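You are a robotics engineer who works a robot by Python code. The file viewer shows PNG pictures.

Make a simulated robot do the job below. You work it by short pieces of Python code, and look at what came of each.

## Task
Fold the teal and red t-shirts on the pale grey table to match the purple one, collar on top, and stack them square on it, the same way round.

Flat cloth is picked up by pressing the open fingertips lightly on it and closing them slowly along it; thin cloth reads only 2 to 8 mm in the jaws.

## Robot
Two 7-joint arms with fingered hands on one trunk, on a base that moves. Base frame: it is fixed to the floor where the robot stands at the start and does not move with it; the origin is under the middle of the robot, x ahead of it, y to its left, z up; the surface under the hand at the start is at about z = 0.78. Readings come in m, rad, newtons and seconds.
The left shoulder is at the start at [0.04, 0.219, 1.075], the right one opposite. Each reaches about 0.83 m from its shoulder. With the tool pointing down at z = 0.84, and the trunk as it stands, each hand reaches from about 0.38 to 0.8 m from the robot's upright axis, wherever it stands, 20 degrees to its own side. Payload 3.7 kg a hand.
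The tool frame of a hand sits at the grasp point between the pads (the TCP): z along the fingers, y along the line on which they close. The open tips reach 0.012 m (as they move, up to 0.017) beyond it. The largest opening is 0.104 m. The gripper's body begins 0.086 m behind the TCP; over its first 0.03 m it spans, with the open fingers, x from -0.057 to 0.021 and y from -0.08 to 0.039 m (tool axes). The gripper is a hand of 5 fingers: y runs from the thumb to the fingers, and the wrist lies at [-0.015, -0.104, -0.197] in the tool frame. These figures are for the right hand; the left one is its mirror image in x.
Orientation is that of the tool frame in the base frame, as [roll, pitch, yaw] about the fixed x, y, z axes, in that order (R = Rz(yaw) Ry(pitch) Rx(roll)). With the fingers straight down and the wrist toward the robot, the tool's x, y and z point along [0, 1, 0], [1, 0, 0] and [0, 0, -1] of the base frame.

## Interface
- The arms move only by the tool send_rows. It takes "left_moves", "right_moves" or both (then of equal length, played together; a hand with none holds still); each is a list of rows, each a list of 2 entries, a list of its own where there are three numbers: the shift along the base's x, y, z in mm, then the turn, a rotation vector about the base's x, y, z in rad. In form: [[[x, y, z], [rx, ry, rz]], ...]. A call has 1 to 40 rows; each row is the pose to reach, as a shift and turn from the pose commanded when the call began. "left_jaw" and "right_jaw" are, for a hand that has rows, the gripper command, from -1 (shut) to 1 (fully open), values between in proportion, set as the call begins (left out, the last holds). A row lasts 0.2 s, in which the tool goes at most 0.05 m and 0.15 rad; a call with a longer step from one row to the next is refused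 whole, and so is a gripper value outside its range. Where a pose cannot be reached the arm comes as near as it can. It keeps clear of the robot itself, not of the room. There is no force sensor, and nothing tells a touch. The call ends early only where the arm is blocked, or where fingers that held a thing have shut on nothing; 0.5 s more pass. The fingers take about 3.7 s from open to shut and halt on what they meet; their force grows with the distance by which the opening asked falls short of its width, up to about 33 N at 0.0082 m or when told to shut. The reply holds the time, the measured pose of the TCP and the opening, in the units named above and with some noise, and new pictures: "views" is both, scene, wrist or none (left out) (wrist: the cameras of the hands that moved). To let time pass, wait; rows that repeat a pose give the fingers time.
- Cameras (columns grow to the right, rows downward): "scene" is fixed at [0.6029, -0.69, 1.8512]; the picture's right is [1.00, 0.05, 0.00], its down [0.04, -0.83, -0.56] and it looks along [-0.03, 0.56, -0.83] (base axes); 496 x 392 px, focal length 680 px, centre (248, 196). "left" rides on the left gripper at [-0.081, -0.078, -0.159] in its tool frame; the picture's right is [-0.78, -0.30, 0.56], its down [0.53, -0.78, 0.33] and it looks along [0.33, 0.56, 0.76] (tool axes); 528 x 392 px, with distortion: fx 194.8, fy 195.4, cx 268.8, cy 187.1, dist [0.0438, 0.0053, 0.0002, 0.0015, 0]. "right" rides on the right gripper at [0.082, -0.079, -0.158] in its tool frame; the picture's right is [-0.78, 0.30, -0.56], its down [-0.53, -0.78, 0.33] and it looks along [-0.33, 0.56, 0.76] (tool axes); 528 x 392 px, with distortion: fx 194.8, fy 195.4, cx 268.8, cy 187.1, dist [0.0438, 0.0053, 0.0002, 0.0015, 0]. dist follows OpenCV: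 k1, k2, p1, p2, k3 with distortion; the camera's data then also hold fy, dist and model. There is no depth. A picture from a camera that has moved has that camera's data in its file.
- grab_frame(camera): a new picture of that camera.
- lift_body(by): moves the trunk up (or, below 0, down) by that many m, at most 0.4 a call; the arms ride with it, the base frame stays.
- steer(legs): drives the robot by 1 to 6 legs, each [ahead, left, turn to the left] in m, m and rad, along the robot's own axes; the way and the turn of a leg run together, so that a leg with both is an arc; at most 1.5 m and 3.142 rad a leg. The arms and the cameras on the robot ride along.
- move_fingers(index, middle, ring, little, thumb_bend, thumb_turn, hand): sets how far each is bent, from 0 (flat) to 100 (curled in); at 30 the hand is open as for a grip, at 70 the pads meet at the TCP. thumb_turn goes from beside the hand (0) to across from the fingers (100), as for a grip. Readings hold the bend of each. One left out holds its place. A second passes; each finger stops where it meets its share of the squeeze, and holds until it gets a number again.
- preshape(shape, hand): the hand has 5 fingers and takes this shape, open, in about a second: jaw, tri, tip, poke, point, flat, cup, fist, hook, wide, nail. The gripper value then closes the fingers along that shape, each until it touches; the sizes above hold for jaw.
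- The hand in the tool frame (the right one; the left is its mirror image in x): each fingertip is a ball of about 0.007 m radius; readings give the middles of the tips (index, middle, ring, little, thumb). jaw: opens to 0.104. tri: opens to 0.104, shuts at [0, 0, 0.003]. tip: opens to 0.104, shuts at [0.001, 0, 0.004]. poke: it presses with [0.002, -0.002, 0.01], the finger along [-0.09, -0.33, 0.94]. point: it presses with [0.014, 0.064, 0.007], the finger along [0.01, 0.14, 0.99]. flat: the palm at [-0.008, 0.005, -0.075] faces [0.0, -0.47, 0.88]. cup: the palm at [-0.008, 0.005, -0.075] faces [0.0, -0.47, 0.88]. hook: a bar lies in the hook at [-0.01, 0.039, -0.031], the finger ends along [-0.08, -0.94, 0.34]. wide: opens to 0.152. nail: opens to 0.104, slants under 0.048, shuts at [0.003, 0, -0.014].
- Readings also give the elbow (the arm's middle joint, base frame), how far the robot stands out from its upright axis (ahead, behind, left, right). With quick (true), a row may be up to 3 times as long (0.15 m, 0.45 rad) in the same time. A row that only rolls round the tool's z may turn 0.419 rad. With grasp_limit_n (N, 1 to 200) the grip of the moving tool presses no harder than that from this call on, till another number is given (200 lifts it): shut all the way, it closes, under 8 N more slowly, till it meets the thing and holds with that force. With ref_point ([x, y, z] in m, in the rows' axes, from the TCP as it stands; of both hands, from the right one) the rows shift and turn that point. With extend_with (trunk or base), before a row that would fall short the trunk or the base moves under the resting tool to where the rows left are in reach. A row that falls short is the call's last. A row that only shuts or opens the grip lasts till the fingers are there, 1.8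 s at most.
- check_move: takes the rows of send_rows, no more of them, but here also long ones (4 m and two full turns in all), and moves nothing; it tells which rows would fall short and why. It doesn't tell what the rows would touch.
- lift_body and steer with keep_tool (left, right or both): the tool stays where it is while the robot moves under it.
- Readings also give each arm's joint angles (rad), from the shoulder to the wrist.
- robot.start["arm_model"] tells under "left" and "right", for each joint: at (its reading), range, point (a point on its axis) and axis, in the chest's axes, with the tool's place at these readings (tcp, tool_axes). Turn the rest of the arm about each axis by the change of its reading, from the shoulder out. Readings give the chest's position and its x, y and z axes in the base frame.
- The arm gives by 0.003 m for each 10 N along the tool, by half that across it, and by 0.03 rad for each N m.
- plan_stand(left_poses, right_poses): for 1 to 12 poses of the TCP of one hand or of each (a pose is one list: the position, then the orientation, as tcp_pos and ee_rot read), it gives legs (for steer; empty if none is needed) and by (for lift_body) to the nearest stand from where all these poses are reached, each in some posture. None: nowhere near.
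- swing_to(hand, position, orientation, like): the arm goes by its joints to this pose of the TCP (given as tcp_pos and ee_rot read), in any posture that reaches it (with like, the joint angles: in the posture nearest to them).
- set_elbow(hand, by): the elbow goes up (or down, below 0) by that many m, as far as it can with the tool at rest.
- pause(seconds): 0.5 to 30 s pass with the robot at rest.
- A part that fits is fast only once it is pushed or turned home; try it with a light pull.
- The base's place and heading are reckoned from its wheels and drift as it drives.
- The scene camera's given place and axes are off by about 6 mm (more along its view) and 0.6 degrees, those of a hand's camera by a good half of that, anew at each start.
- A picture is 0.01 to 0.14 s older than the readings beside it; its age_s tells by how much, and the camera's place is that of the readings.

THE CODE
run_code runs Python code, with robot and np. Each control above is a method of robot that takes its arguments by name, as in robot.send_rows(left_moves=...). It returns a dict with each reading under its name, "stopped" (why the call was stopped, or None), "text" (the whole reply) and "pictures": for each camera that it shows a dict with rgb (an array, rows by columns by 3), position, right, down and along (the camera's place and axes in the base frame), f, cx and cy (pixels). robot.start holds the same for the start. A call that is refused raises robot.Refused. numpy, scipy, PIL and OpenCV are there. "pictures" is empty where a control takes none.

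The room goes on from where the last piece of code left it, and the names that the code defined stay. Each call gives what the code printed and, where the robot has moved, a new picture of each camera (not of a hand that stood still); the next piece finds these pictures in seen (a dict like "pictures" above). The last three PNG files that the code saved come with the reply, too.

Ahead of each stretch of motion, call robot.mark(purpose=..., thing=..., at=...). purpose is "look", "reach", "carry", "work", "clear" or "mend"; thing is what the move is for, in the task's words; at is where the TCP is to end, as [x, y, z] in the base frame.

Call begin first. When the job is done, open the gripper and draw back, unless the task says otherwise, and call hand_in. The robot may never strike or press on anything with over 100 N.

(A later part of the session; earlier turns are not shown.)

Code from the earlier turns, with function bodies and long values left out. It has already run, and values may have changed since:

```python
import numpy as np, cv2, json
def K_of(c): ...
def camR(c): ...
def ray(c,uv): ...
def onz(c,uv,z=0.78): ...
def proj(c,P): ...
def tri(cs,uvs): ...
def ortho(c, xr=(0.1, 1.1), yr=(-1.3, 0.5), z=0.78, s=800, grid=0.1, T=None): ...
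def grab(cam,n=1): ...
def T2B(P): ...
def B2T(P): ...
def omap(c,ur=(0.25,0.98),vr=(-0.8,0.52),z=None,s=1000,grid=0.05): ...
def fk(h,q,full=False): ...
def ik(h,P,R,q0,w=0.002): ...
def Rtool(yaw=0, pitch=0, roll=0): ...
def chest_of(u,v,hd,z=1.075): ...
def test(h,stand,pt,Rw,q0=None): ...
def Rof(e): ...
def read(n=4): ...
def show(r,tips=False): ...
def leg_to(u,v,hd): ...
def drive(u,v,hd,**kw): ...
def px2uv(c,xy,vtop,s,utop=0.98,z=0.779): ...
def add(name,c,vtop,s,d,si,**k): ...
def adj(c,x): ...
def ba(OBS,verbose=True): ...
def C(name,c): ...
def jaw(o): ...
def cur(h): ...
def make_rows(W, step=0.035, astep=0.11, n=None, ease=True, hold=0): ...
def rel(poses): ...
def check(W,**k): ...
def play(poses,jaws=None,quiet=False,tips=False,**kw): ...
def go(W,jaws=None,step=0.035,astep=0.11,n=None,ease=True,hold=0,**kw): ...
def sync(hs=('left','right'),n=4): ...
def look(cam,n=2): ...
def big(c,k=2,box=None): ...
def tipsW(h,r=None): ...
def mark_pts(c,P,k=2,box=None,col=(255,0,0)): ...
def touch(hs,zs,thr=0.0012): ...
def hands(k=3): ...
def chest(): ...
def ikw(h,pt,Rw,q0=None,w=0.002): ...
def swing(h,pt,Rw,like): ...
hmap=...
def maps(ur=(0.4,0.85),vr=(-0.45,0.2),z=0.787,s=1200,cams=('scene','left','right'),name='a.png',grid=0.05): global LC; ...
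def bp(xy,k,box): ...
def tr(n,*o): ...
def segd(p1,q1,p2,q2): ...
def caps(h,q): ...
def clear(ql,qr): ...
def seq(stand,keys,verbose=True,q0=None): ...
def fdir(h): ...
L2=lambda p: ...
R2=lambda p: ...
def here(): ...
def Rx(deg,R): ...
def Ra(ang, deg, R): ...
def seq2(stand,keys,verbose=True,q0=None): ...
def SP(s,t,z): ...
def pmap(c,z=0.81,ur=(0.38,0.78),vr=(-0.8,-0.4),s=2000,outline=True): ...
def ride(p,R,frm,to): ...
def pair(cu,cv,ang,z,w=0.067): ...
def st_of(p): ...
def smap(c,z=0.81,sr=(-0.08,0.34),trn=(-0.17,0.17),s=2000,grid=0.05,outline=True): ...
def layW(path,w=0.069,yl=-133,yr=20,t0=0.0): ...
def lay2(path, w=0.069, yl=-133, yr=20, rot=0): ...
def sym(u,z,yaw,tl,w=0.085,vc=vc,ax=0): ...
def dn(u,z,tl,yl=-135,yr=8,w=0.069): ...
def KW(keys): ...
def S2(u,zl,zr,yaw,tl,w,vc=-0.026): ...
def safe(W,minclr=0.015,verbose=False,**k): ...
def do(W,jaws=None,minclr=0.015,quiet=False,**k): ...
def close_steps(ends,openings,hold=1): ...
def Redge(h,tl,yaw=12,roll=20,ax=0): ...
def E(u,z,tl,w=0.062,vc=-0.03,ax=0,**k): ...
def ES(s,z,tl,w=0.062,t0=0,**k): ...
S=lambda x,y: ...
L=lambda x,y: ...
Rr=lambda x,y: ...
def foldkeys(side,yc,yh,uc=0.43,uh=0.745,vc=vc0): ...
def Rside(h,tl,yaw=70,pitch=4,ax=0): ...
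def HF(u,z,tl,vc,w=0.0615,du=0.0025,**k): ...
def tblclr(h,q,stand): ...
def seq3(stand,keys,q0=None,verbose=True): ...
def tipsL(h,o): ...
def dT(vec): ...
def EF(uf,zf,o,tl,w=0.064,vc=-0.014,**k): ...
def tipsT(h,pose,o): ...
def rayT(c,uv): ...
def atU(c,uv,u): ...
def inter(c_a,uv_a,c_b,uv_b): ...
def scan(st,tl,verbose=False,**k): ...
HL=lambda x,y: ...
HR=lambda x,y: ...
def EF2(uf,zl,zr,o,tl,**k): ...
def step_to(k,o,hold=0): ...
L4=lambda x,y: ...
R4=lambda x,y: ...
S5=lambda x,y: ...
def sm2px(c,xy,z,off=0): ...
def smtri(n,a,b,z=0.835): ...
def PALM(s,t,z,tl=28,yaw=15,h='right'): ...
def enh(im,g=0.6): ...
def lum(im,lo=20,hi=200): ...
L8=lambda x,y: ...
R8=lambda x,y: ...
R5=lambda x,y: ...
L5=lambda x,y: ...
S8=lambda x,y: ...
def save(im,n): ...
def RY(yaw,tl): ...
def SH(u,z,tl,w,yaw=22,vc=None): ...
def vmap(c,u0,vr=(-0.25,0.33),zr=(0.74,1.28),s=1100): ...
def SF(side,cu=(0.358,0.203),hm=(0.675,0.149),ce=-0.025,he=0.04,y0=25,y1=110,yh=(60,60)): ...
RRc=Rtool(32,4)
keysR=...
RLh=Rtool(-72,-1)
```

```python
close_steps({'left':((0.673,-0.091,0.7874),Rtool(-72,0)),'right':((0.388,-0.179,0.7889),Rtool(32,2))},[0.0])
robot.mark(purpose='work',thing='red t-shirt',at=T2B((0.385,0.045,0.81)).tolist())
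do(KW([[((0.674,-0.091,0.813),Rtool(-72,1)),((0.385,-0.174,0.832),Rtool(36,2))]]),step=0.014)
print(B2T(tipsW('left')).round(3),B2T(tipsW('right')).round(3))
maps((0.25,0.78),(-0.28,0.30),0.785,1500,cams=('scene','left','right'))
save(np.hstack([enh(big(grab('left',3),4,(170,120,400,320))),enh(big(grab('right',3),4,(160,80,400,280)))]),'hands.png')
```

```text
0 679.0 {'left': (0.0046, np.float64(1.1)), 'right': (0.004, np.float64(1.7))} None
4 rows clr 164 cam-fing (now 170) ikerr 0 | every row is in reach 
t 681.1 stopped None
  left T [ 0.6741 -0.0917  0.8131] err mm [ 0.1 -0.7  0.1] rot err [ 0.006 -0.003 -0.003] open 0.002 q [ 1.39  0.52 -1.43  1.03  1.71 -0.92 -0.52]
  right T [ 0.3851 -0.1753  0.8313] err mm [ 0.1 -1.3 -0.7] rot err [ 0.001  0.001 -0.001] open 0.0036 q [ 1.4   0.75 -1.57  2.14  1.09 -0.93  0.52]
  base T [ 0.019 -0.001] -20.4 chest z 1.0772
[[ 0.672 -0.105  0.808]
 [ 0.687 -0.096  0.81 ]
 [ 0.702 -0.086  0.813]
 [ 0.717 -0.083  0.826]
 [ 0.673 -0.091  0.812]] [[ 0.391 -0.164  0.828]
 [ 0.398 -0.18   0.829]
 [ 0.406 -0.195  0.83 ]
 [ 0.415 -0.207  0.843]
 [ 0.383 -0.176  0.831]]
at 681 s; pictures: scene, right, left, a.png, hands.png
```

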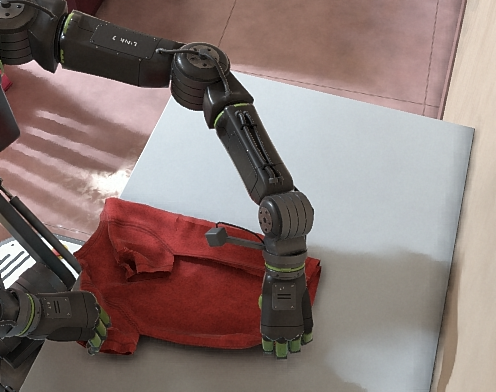

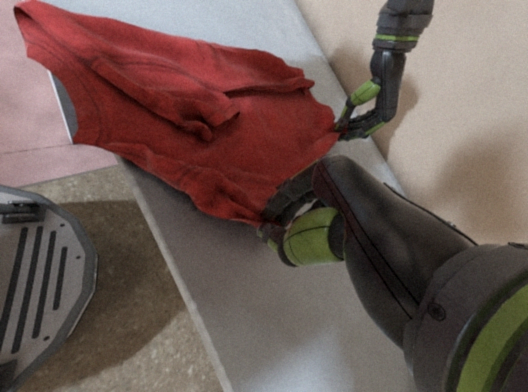

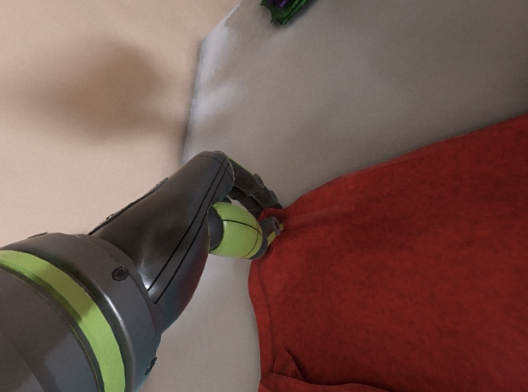

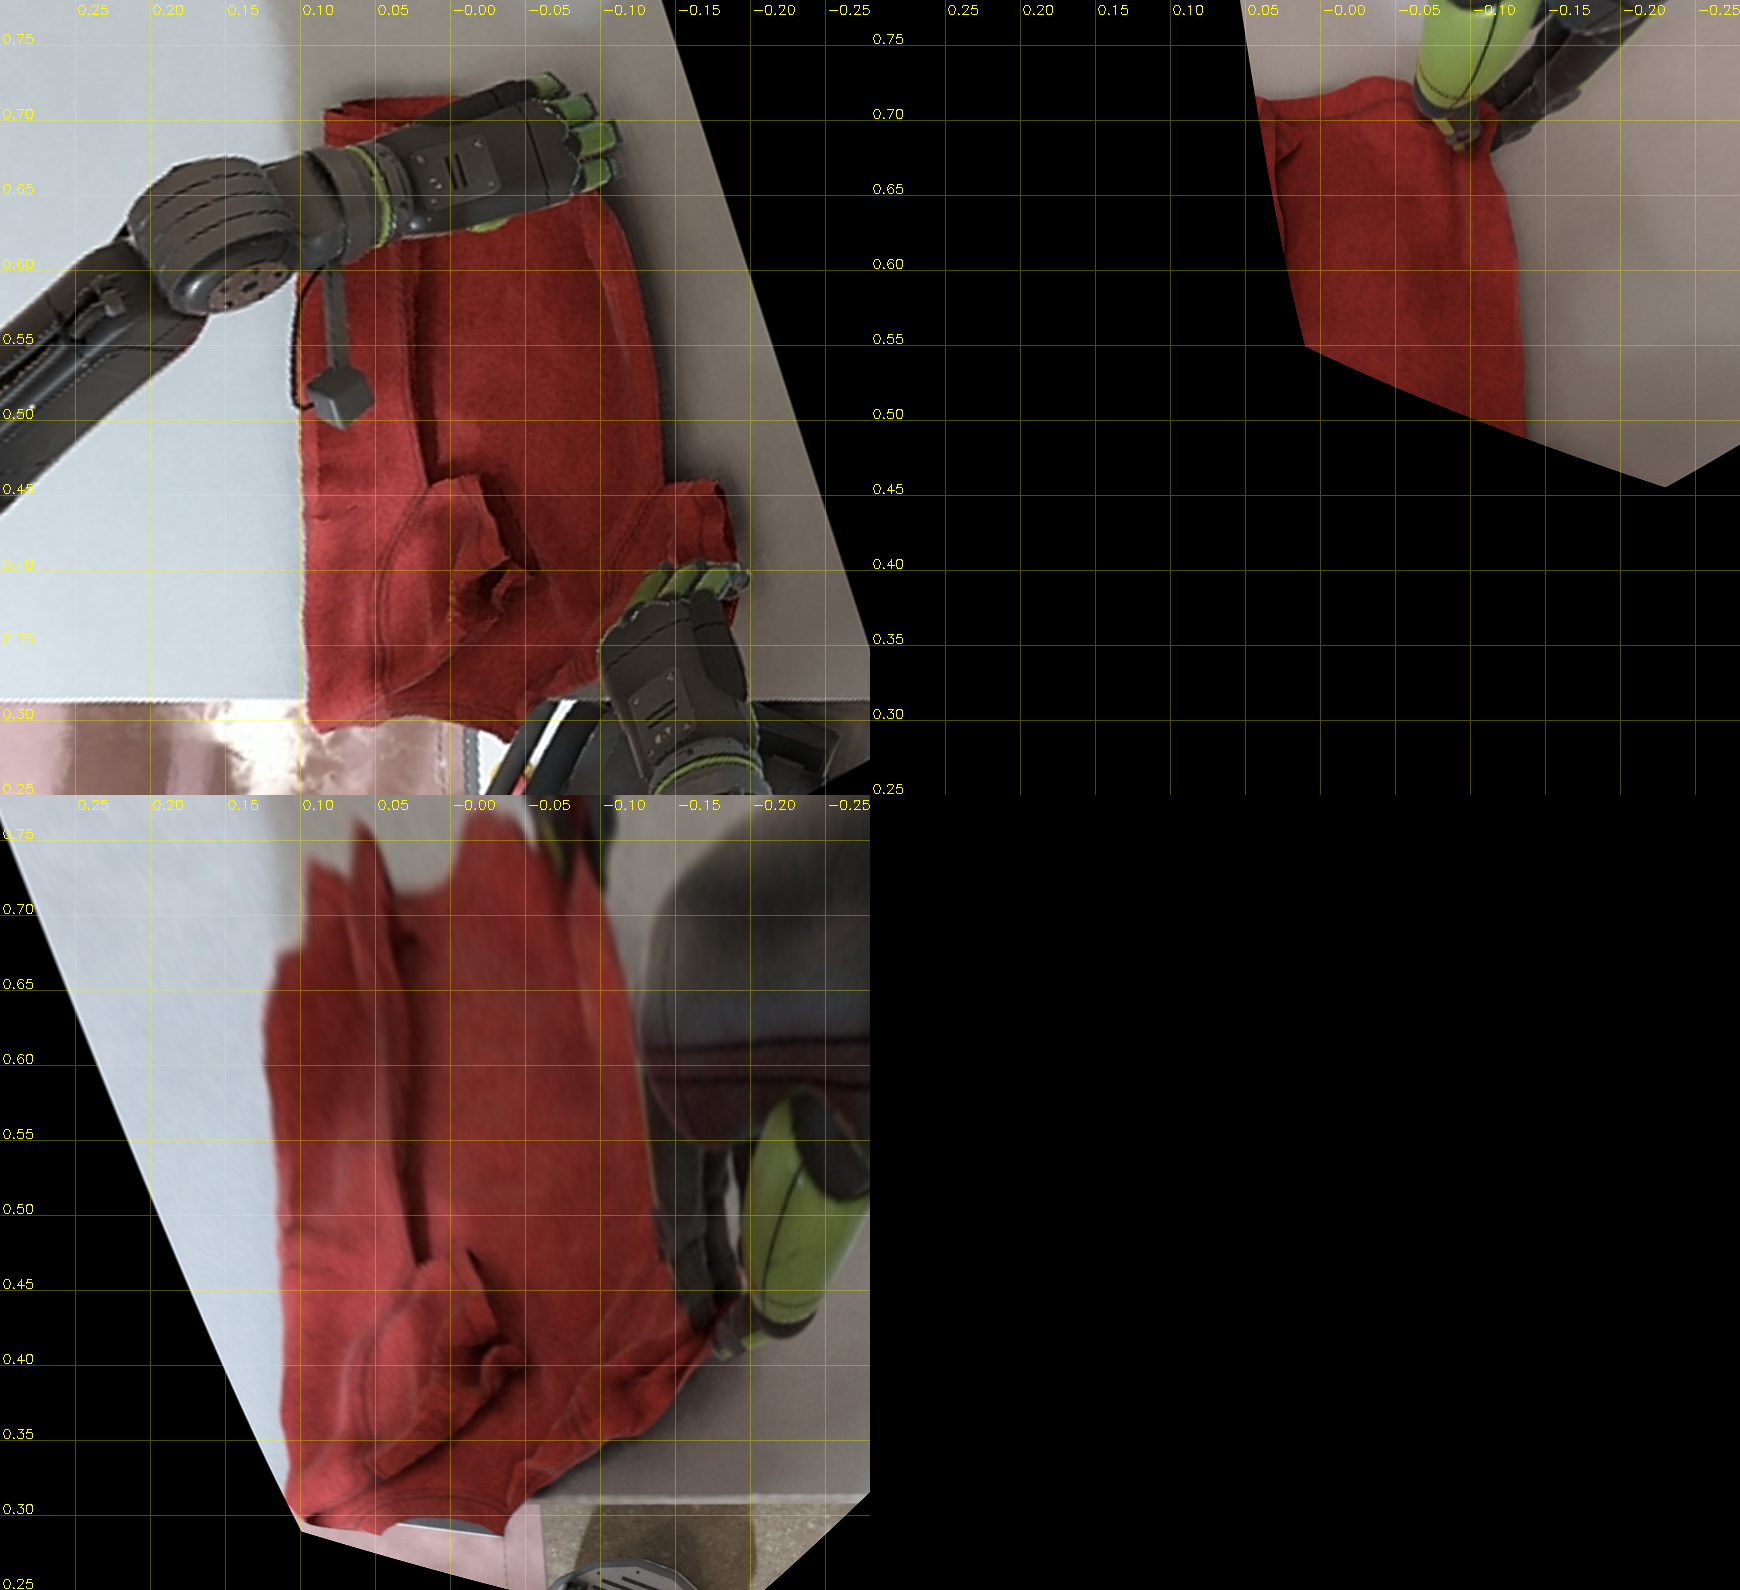

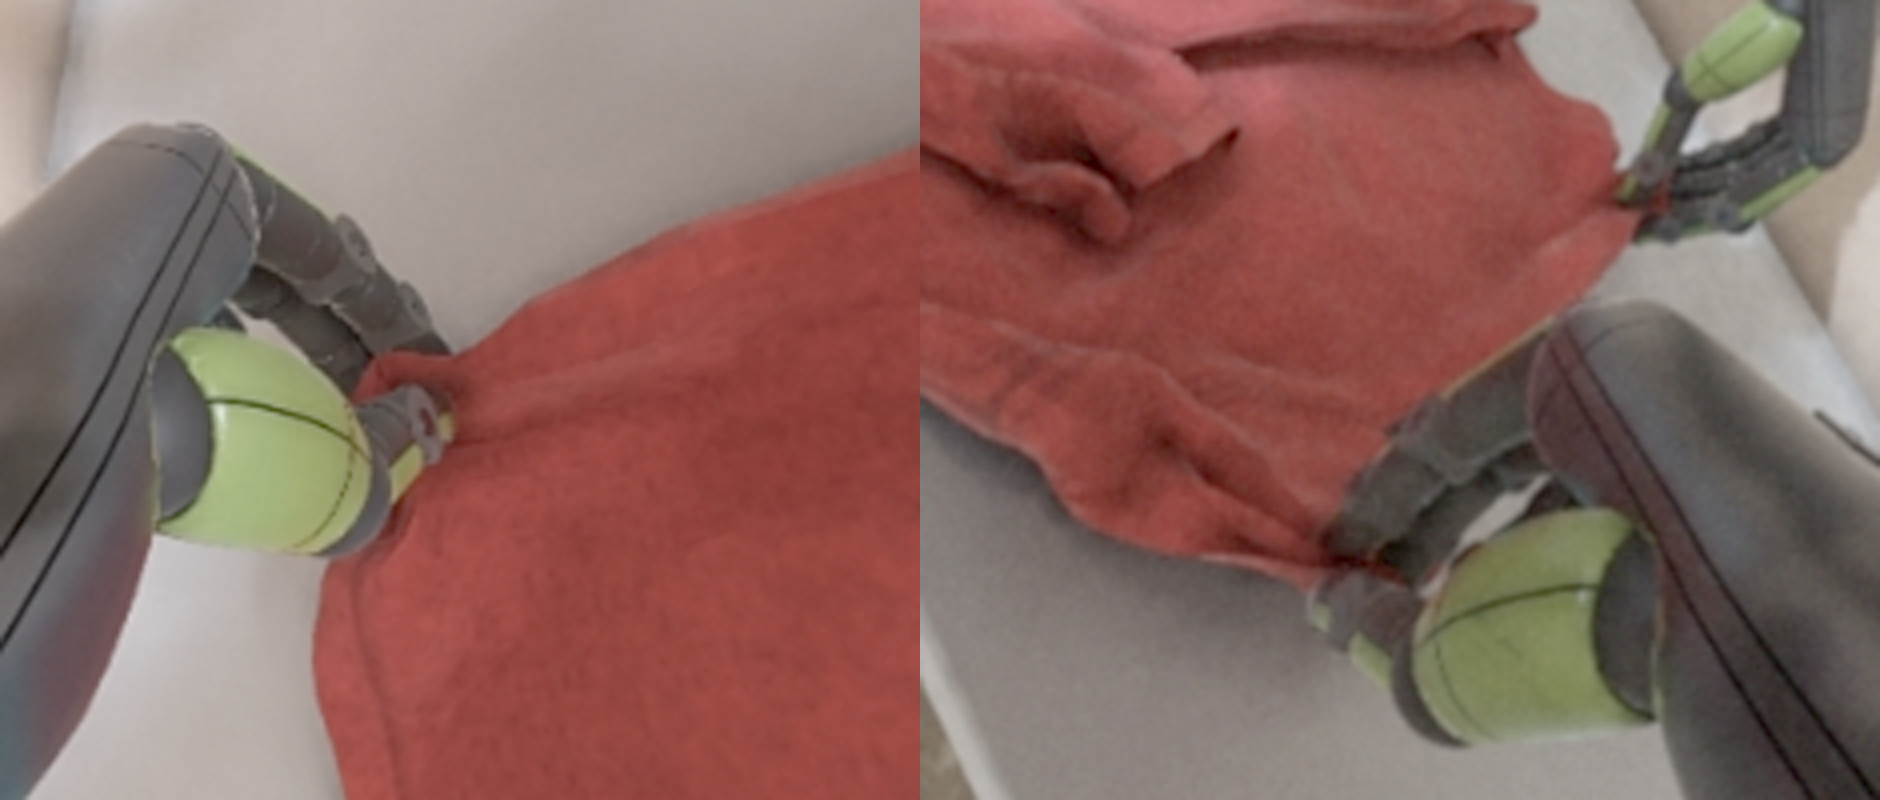

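```python
keys=[[((0.674,-0.089,0.824),Rtool(-73,2)),((0.381,-0.135,0.88),Rtool(52,2))],
      [((0.673,-0.078,0.829),Rtool(-74,6)),((0.380,-0.074,0.897),Rtool(75,2))],
      [((0.672,-0.060,0.824),Rtool(-76,11)),((0.381,-0.010,0.872),Rtool(98,2))],
      [((0.672,-0.047,0.812),Rtool(-78,16)),((0.385,0.026,0.832),Rtool(116,2))]]
do(KW(keys),step=0.02,astep=0.09)
maps((0.25,0.78),(-0.28,0.30),0.787,1500,cams=('scene','left','right'))
```

```text
20 rows clr 85 cam-palm (now 164) ikerr 0 | every row is in reach 
t 685.7 stopped None
  left T [ 0.6725 -0.0475  0.8124] err mm [ 0.5 -0.5  0.4] rot err [-0.003 -0.003  0.   ] open 0.002 q [ 1.19  0.72 -1.22  1.15  1.96 -0.83 -0.91]
  right T [0.3852 0.0251 0.8312] err mm [ 0.2 -0.9 -0.8] rot err [ 0.002 -0.001 -0.001] open 0.003 q [ 1.36 -0.   -1.47  1.41  1.92 -1.27 -1.06]
  base T [ 0.019 -0.001] -20.4 chest z 1.0766
at 686 s; pictures: scene, right, left, a.png
```

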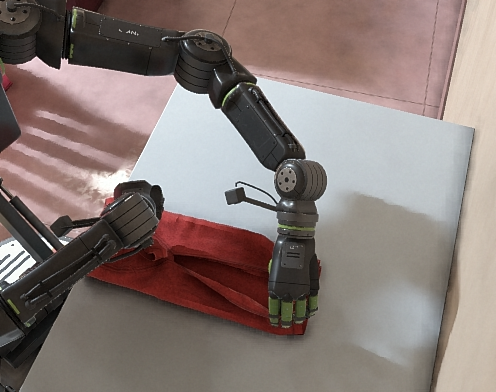

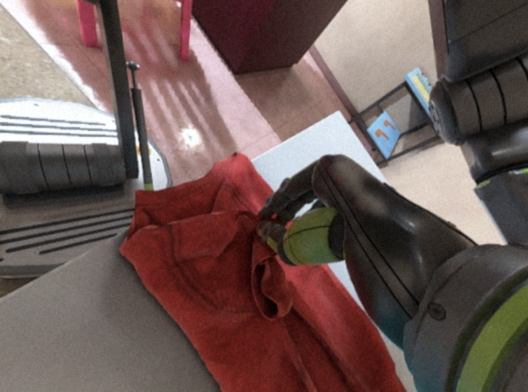

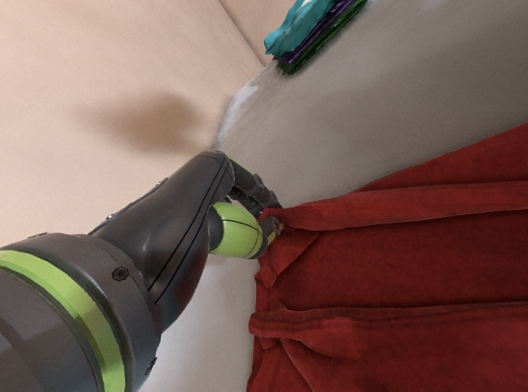

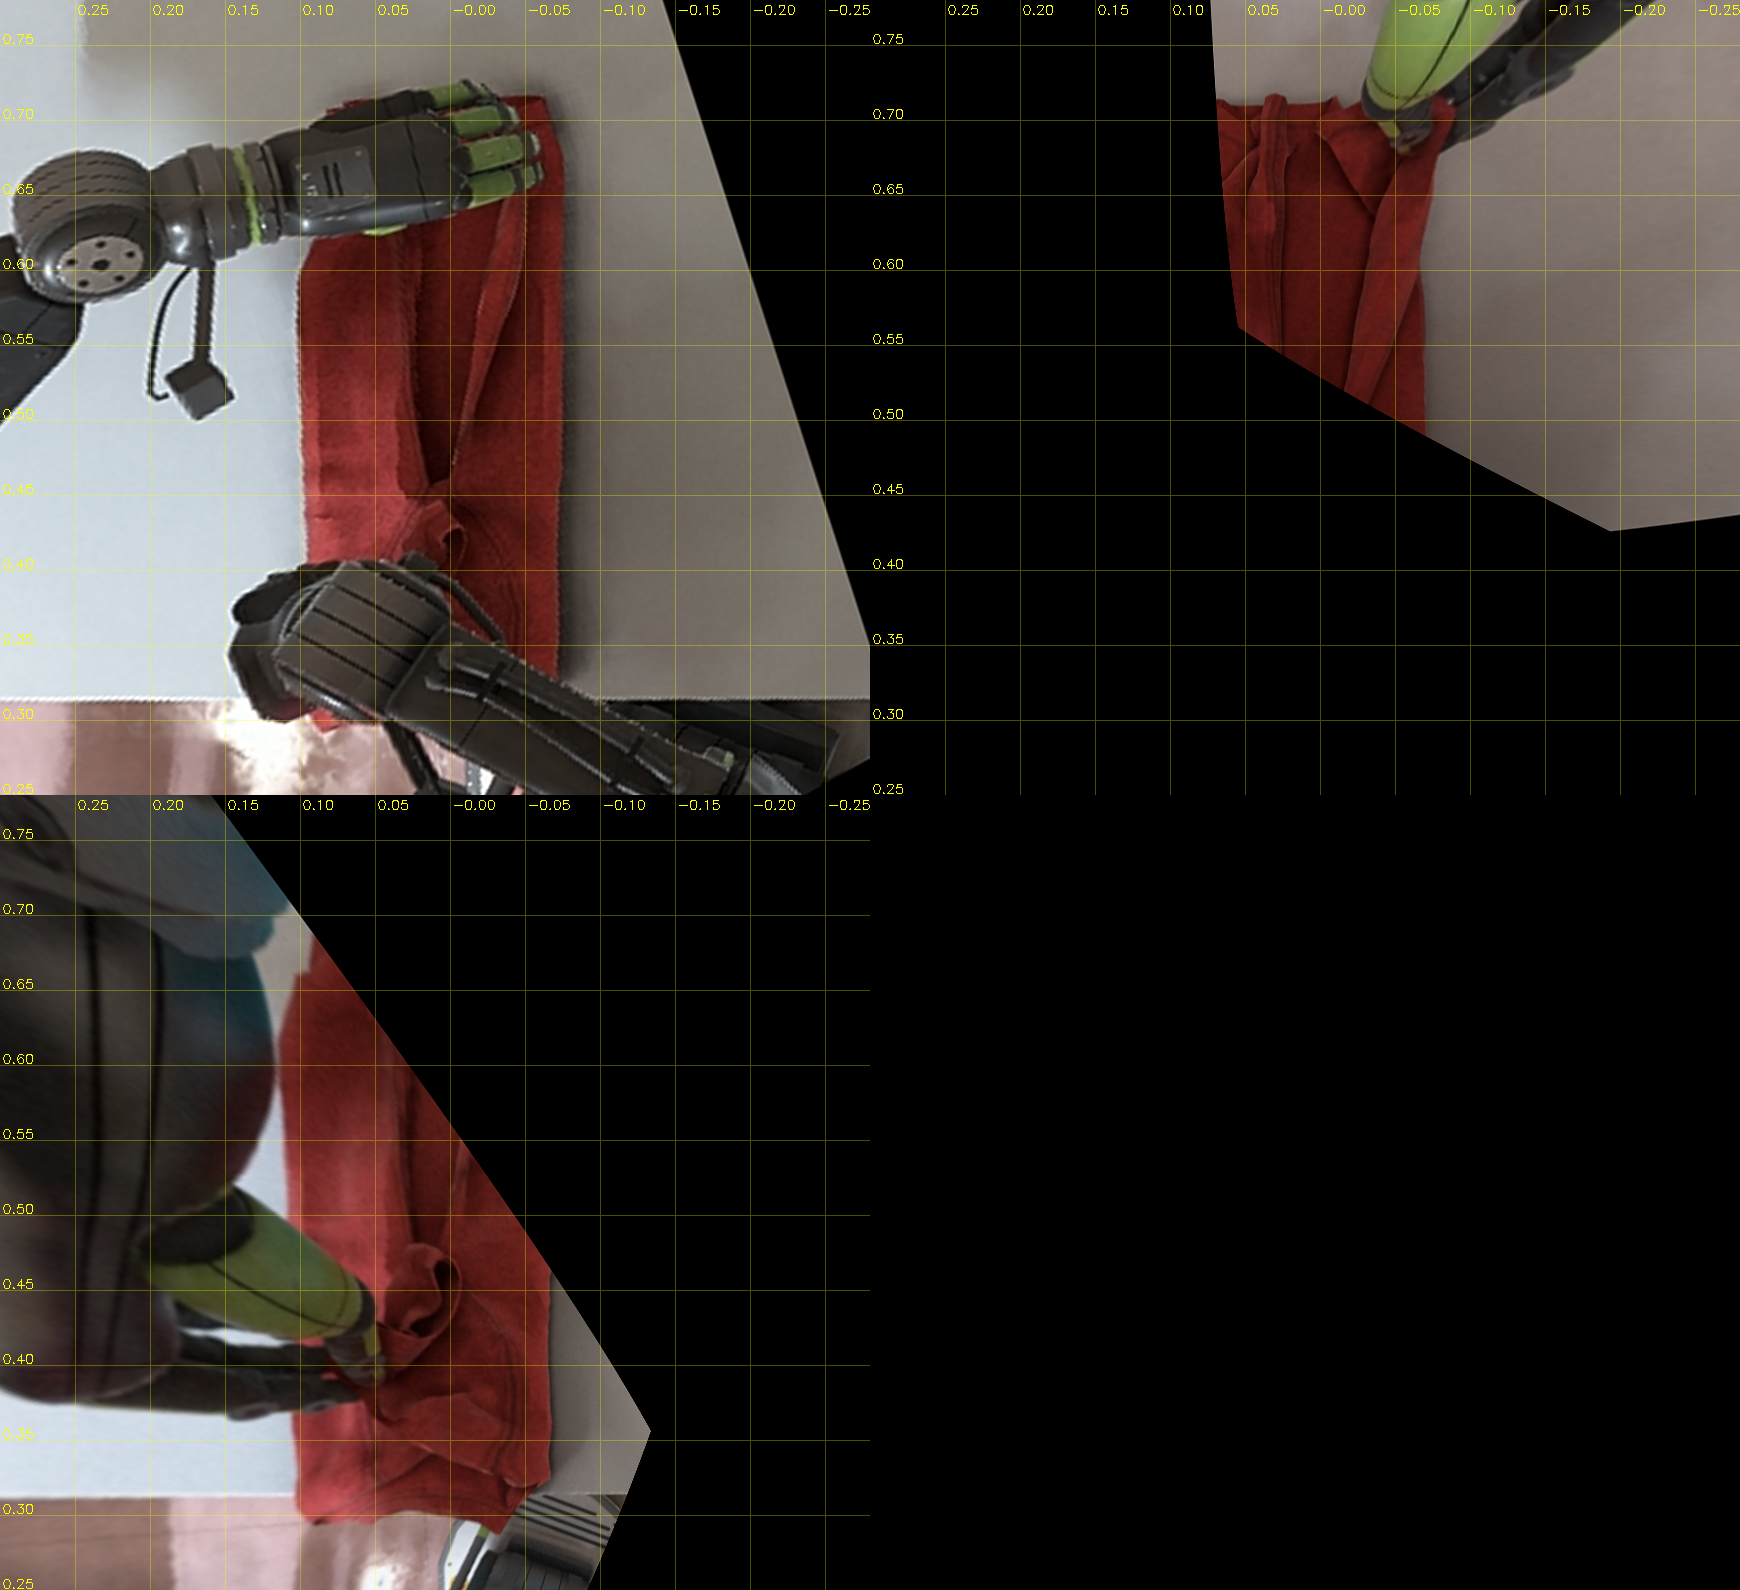

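```python
keys=[[((0.672,-0.049,0.806),Rtool(-79,20)),((0.388,0.024,0.822),Rtool(124,2))],
      [((0.672,-0.051,0.800),Rtool(-80,23)),((0.390,0.022,0.811),Rtool(131,2))]]
do(KW(keys),step=0.012,astep=0.08)
robot.mark(purpose='clear',thing='red t-shirt',at=T2B((0.66,0.02,0.85)).tolist())
go({'left':[((0.672,-0.046,0.804),Rtool(-80,17))]},jaws={'left':0.014},n=1,quiet=True)
go({'left':[((0.672,-0.039,0.808),Rtool(-79,8))]},jaws={'left':0.026},n=1,quiet=True)
maps((0.25,0.78),(-0.2,0.22),0.787,1500,cams=('scene','left','right'))
save(enh(big(grab('left',3),4,(200,140,528,392))),'b.png')
print(B2T(tipsW('left')).round(3))
```

```text
5 rows clr 81 cam-palm (now 86) ikerr 0 | every row is in reach 
t 688.1 stopped None
  left T [ 0.6719 -0.0519  0.8007] err mm [-0.1 -0.9  0.7] rot err [-0.001  0.003 -0.002] open 0.002 q [ 1.09  0.7  -1.11  1.09  2.08 -0.83 -1.11]
  right T [0.3904 0.0214 0.8103] err mm [ 0.4 -0.6 -0.7] rot err [ 0.006 -0.001 -0.002] open 0.003 q [ 1.34 -0.1  -1.49  1.21  1.98 -1.43 -1.39]
  base T [ 0.019 -0.001] -20.4 chest z 1.0766
Traceback (most recent call last):
  File "code272", line 6, in <module>
    go({'left':[((0.672,-0.039,0.808),Rtool(-79,8))]},jaws={'left':0.026},n=1,quiet=True)
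    ~~^^^^^^^^^^^^^^^^^^^^^^^^^^^^^^^^^^^^^^^^^^^^^^^^^^^^^^^^^^^^^^^^^^^^^^^^^^^^^^^^^^^
  File "code9", line 47, in go
    return play(make_rows(W,step,astep,n,ease,hold),jaws,**kw)
  File "code9", line 39, in play
    r=robot.send_rows(**a,**kw); last['r']=r
Refused: row 1 steps farther than a row can; nothing moved
at 689 s; pictures: scene, right, left
```

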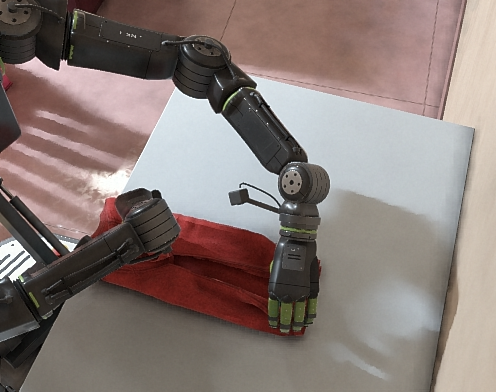

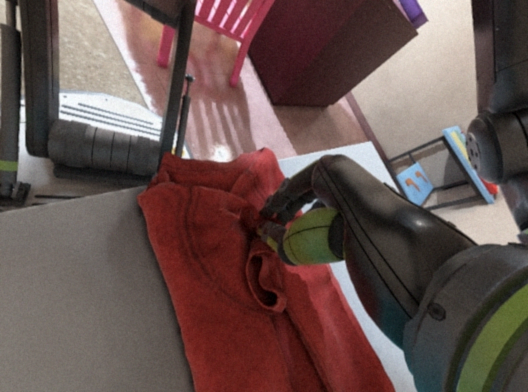

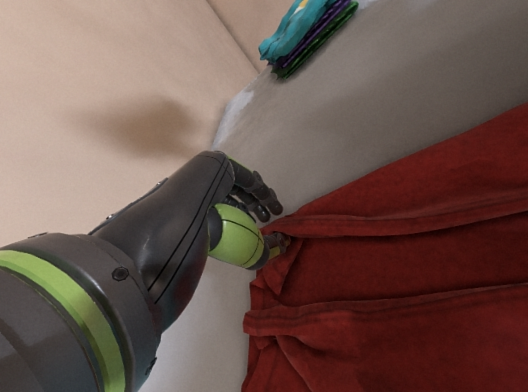

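```python
go({'left':[((0.672,-0.039,0.808),Rtool(-79,10))]},jaws={'left':0.026},n=1,quiet=True)
do({'left':[((0.672,-0.016,0.813),Rtool(-77,5)),((0.668,0.0,0.85),Rtool(-70,3))]},step=0.015,astep=0.08)
maps((0.25,0.78),(-0.2,0.22),0.787,1500,cams=('scene','left','right'))
save(enh(big(grab('left',3),4,(200,140,528,392))),'b.png')
```

```text
6 rows clr 61 cam-fore (now 70) ikerr 0 | every row is in reach 
t 695.0 stopped None
  left T [ 0.6678 -0.0009  0.8503] err mm [-0.2 -0.9  0.3] rot err [-0.002  0.004 -0.002] open 0.0248 q [ 1.39  0.81 -1.37  1.28  1.75 -0.96 -0.5 ]
  right T [0.3901 0.0204 0.8102] err mm [ 0.1 -1.6 -0.8] rot err [ 0.008 -0.    -0.002] open 0.003 q [ 1.34 -0.1  -1.49  1.22  1.98 -1.43 -1.39]
  base T [ 0.019 -0.001] -20.4 chest z 1.0765
at 695 s; pictures: scene, left, a.png, b.png
```

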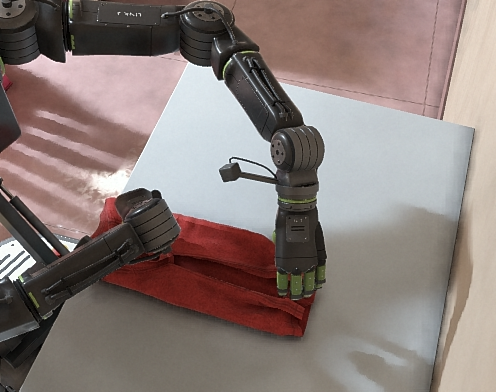

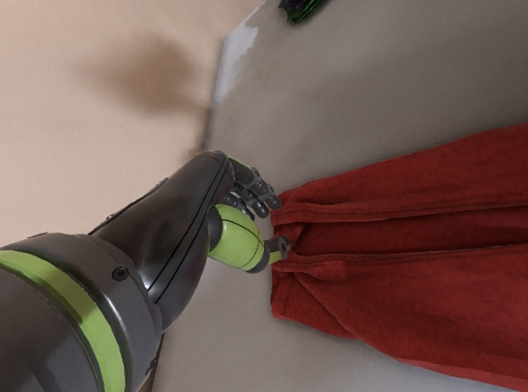

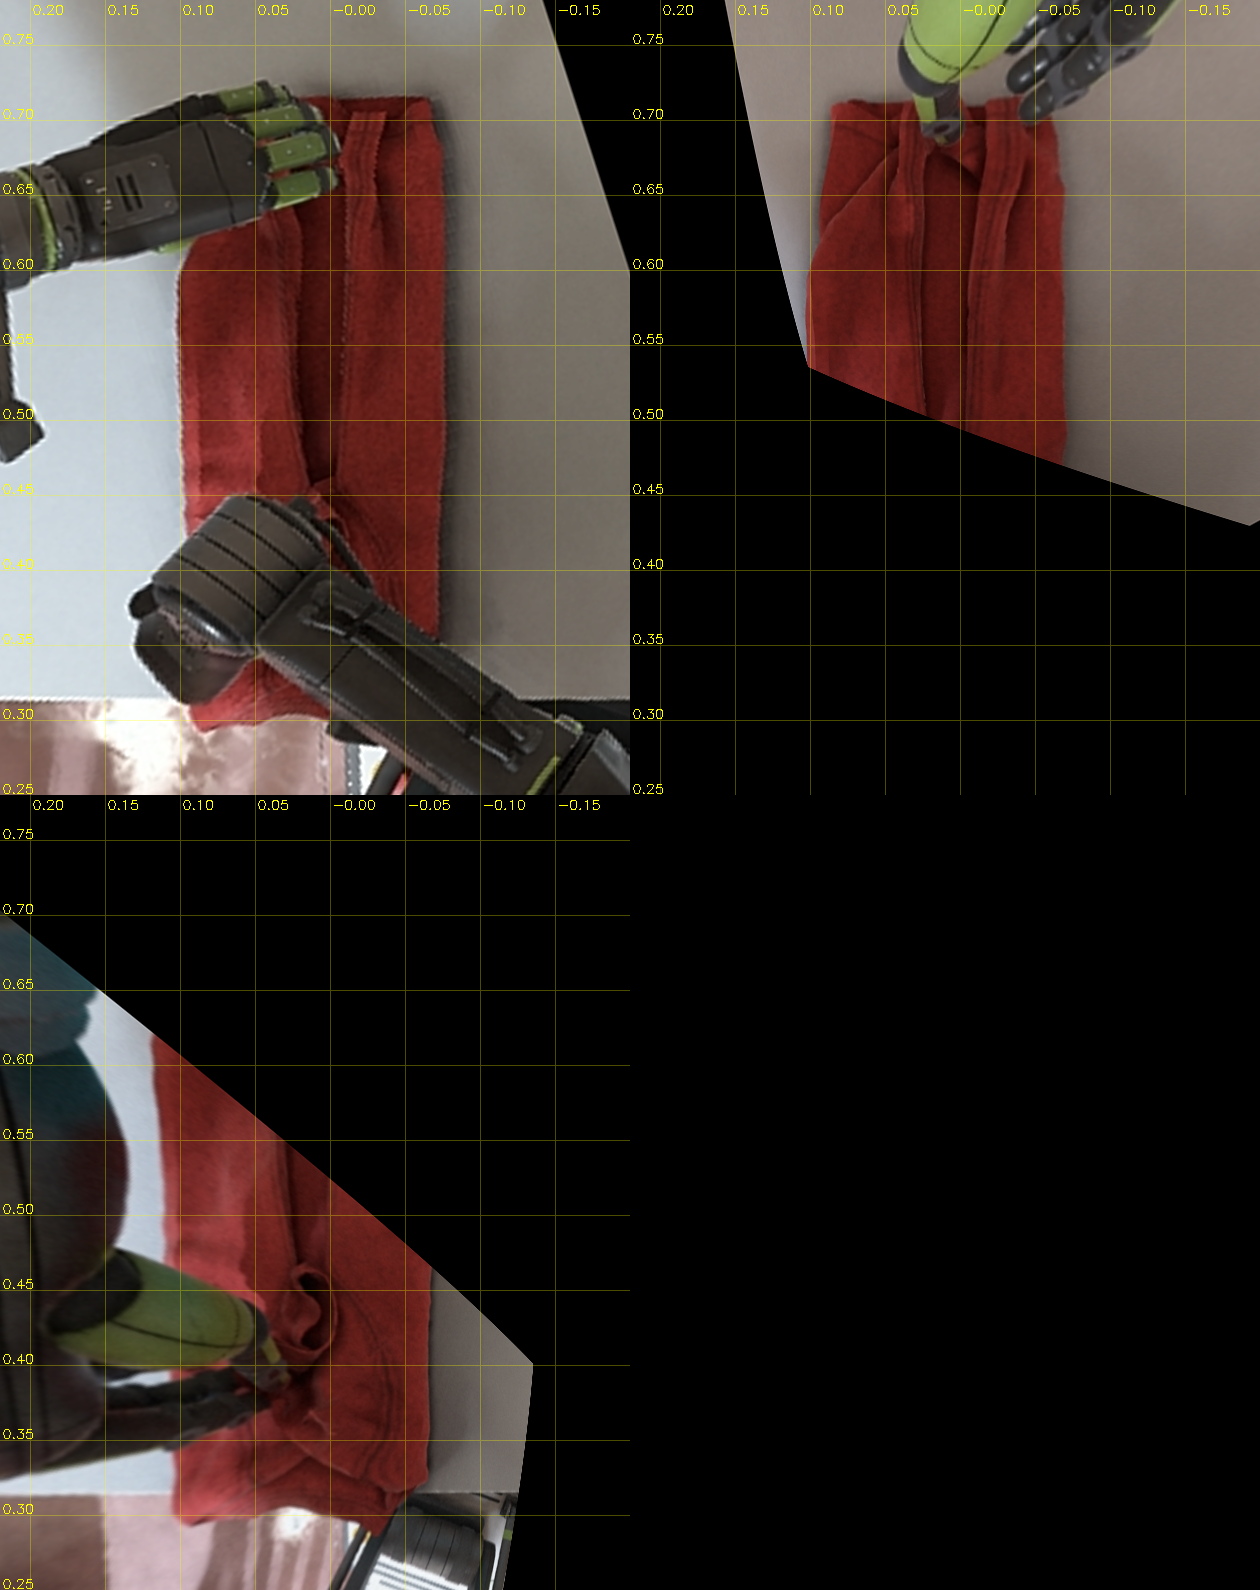

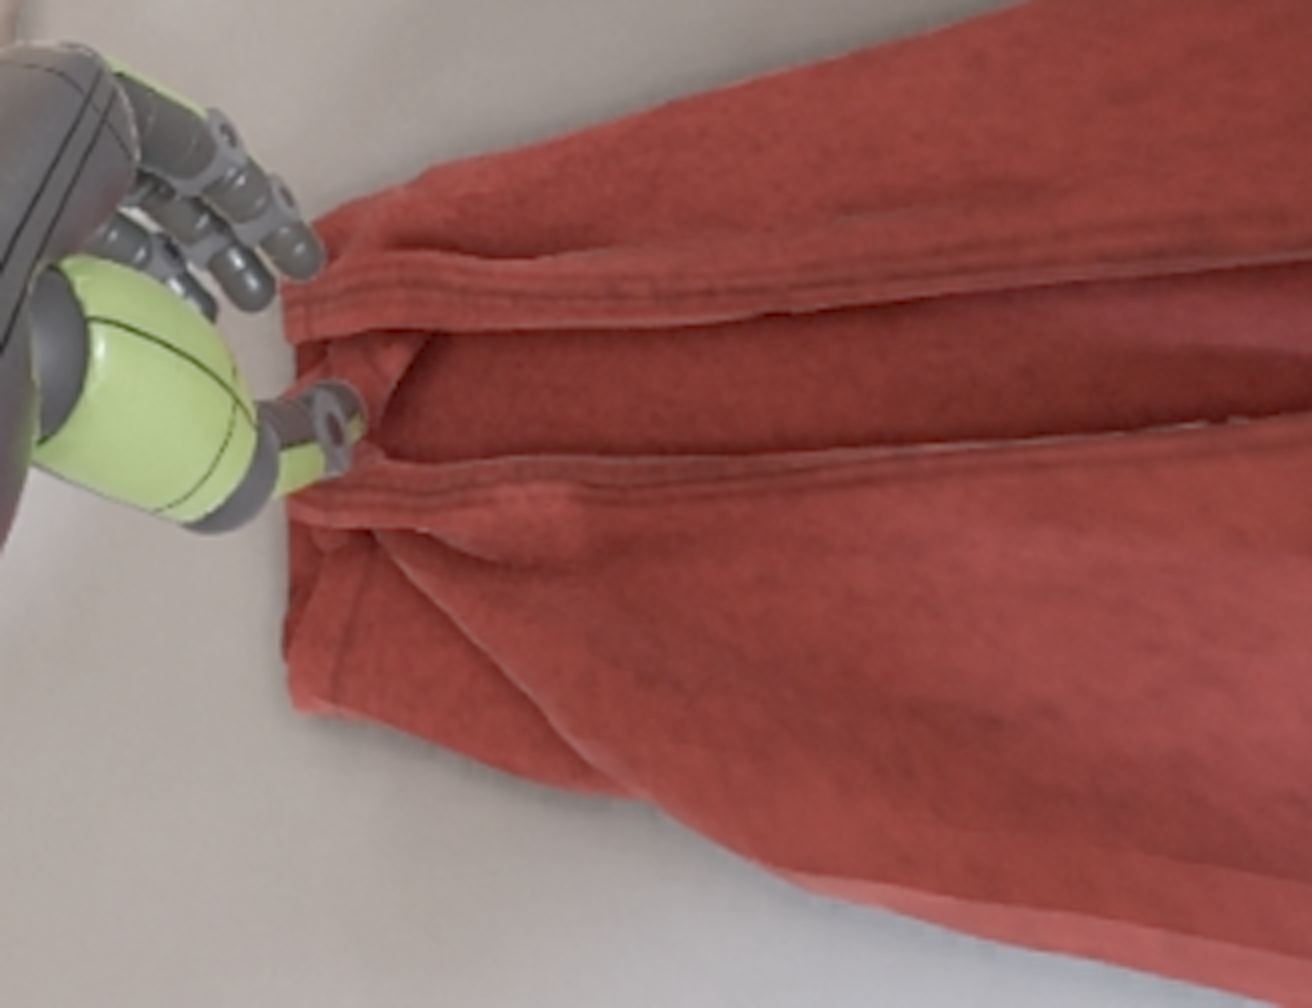

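```python
robot.mark(purpose='clear',thing='red t-shirt',at=T2B((0.45,-0.10,0.88)).tolist())
go({'right':[((0.385,0.028,0.812),Rtool(131,2))]},jaws={'right':0.014},n=1,quiet=True)
go({'right':[((0.381,0.034,0.816),Rtool(131,2))]},jaws={'right':0.026},n=1,quiet=True)
keys=[[((0.668,0.04,0.865),Rtool(-70,3)),((0.378,0.036,0.85),Rtool(126,2))],
      [((0.668,0.09,0.87),Rtool(-70,4)),((0.40,-0.02,0.885),Rtool(105,2))],
      [((0.668,0.125,0.87),Rtool(-70,4)),((0.46,-0.10,0.885),Rtool(80,2))]]
print(seq3(here(),keys)[0])
do(KW(keys),step=0.03)
maps((0.25,0.78),(-0.2,0.22),0.787,1500,cams=('scene','left','right'))
save(enh(big(grab('scene',3),5,(60,170,340,360))),'b.png')
```

```text
[0.668 0.04  0.865] e [0, 0] clr 96 cam-palm tbl (0.117, 'rpalm') ql [ 1.4  0.9 -1.3  1.3  1.8 -1.  -0.6] qr [ 1.4 -0.1 -1.4  1.3  2.  -1.4 -1.2]
[0.668 0.09  0.87 ] e [0, 0] clr 158 cam-palm tbl (0.136, 'lpalm') ql [ 1.4  1.  -1.3  1.3  1.9 -1.  -0.7] qr [ 1.4  0.1 -1.4  1.5  2.  -1.3 -0.9]
[0.668 0.125 0.87 ] e [0, 0] clr 221 palm-fing tbl (0.136, 'lpalm') ql [ 1.4  1.  -1.3  1.3  1.9 -1.1 -0.8] qr [ 1.5  0.3 -1.4  1.5  1.9 -1.1 -0.7]
(0, 0.096, 0.117)
11 rows clr 67 cam-fore (now 59) ikerr 0 | every row is in reach 
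t 699.5 stopped None
  left T [0.6678 0.124  0.87  ] err mm [-0.2 -1.   0. ] rot err [-0.003 -0.004 -0.001] open 0.0248 q [ 1.34  1.07 -1.27  1.32  1.9  -1.07 -0.75]
  right T [ 0.4603 -0.1012  0.8841] err mm [ 0.3 -1.2 -0.9] rot err [0.005 0.    0.001] open 0.0248 q [ 1.5   0.34 -1.47  1.5   1.92 -1.09 -0.69]
  base T [ 0.019 -0.001] -20.4 chest z 1.0762
at 699 s; pictures: scene, right, left, a.png, b.png
```

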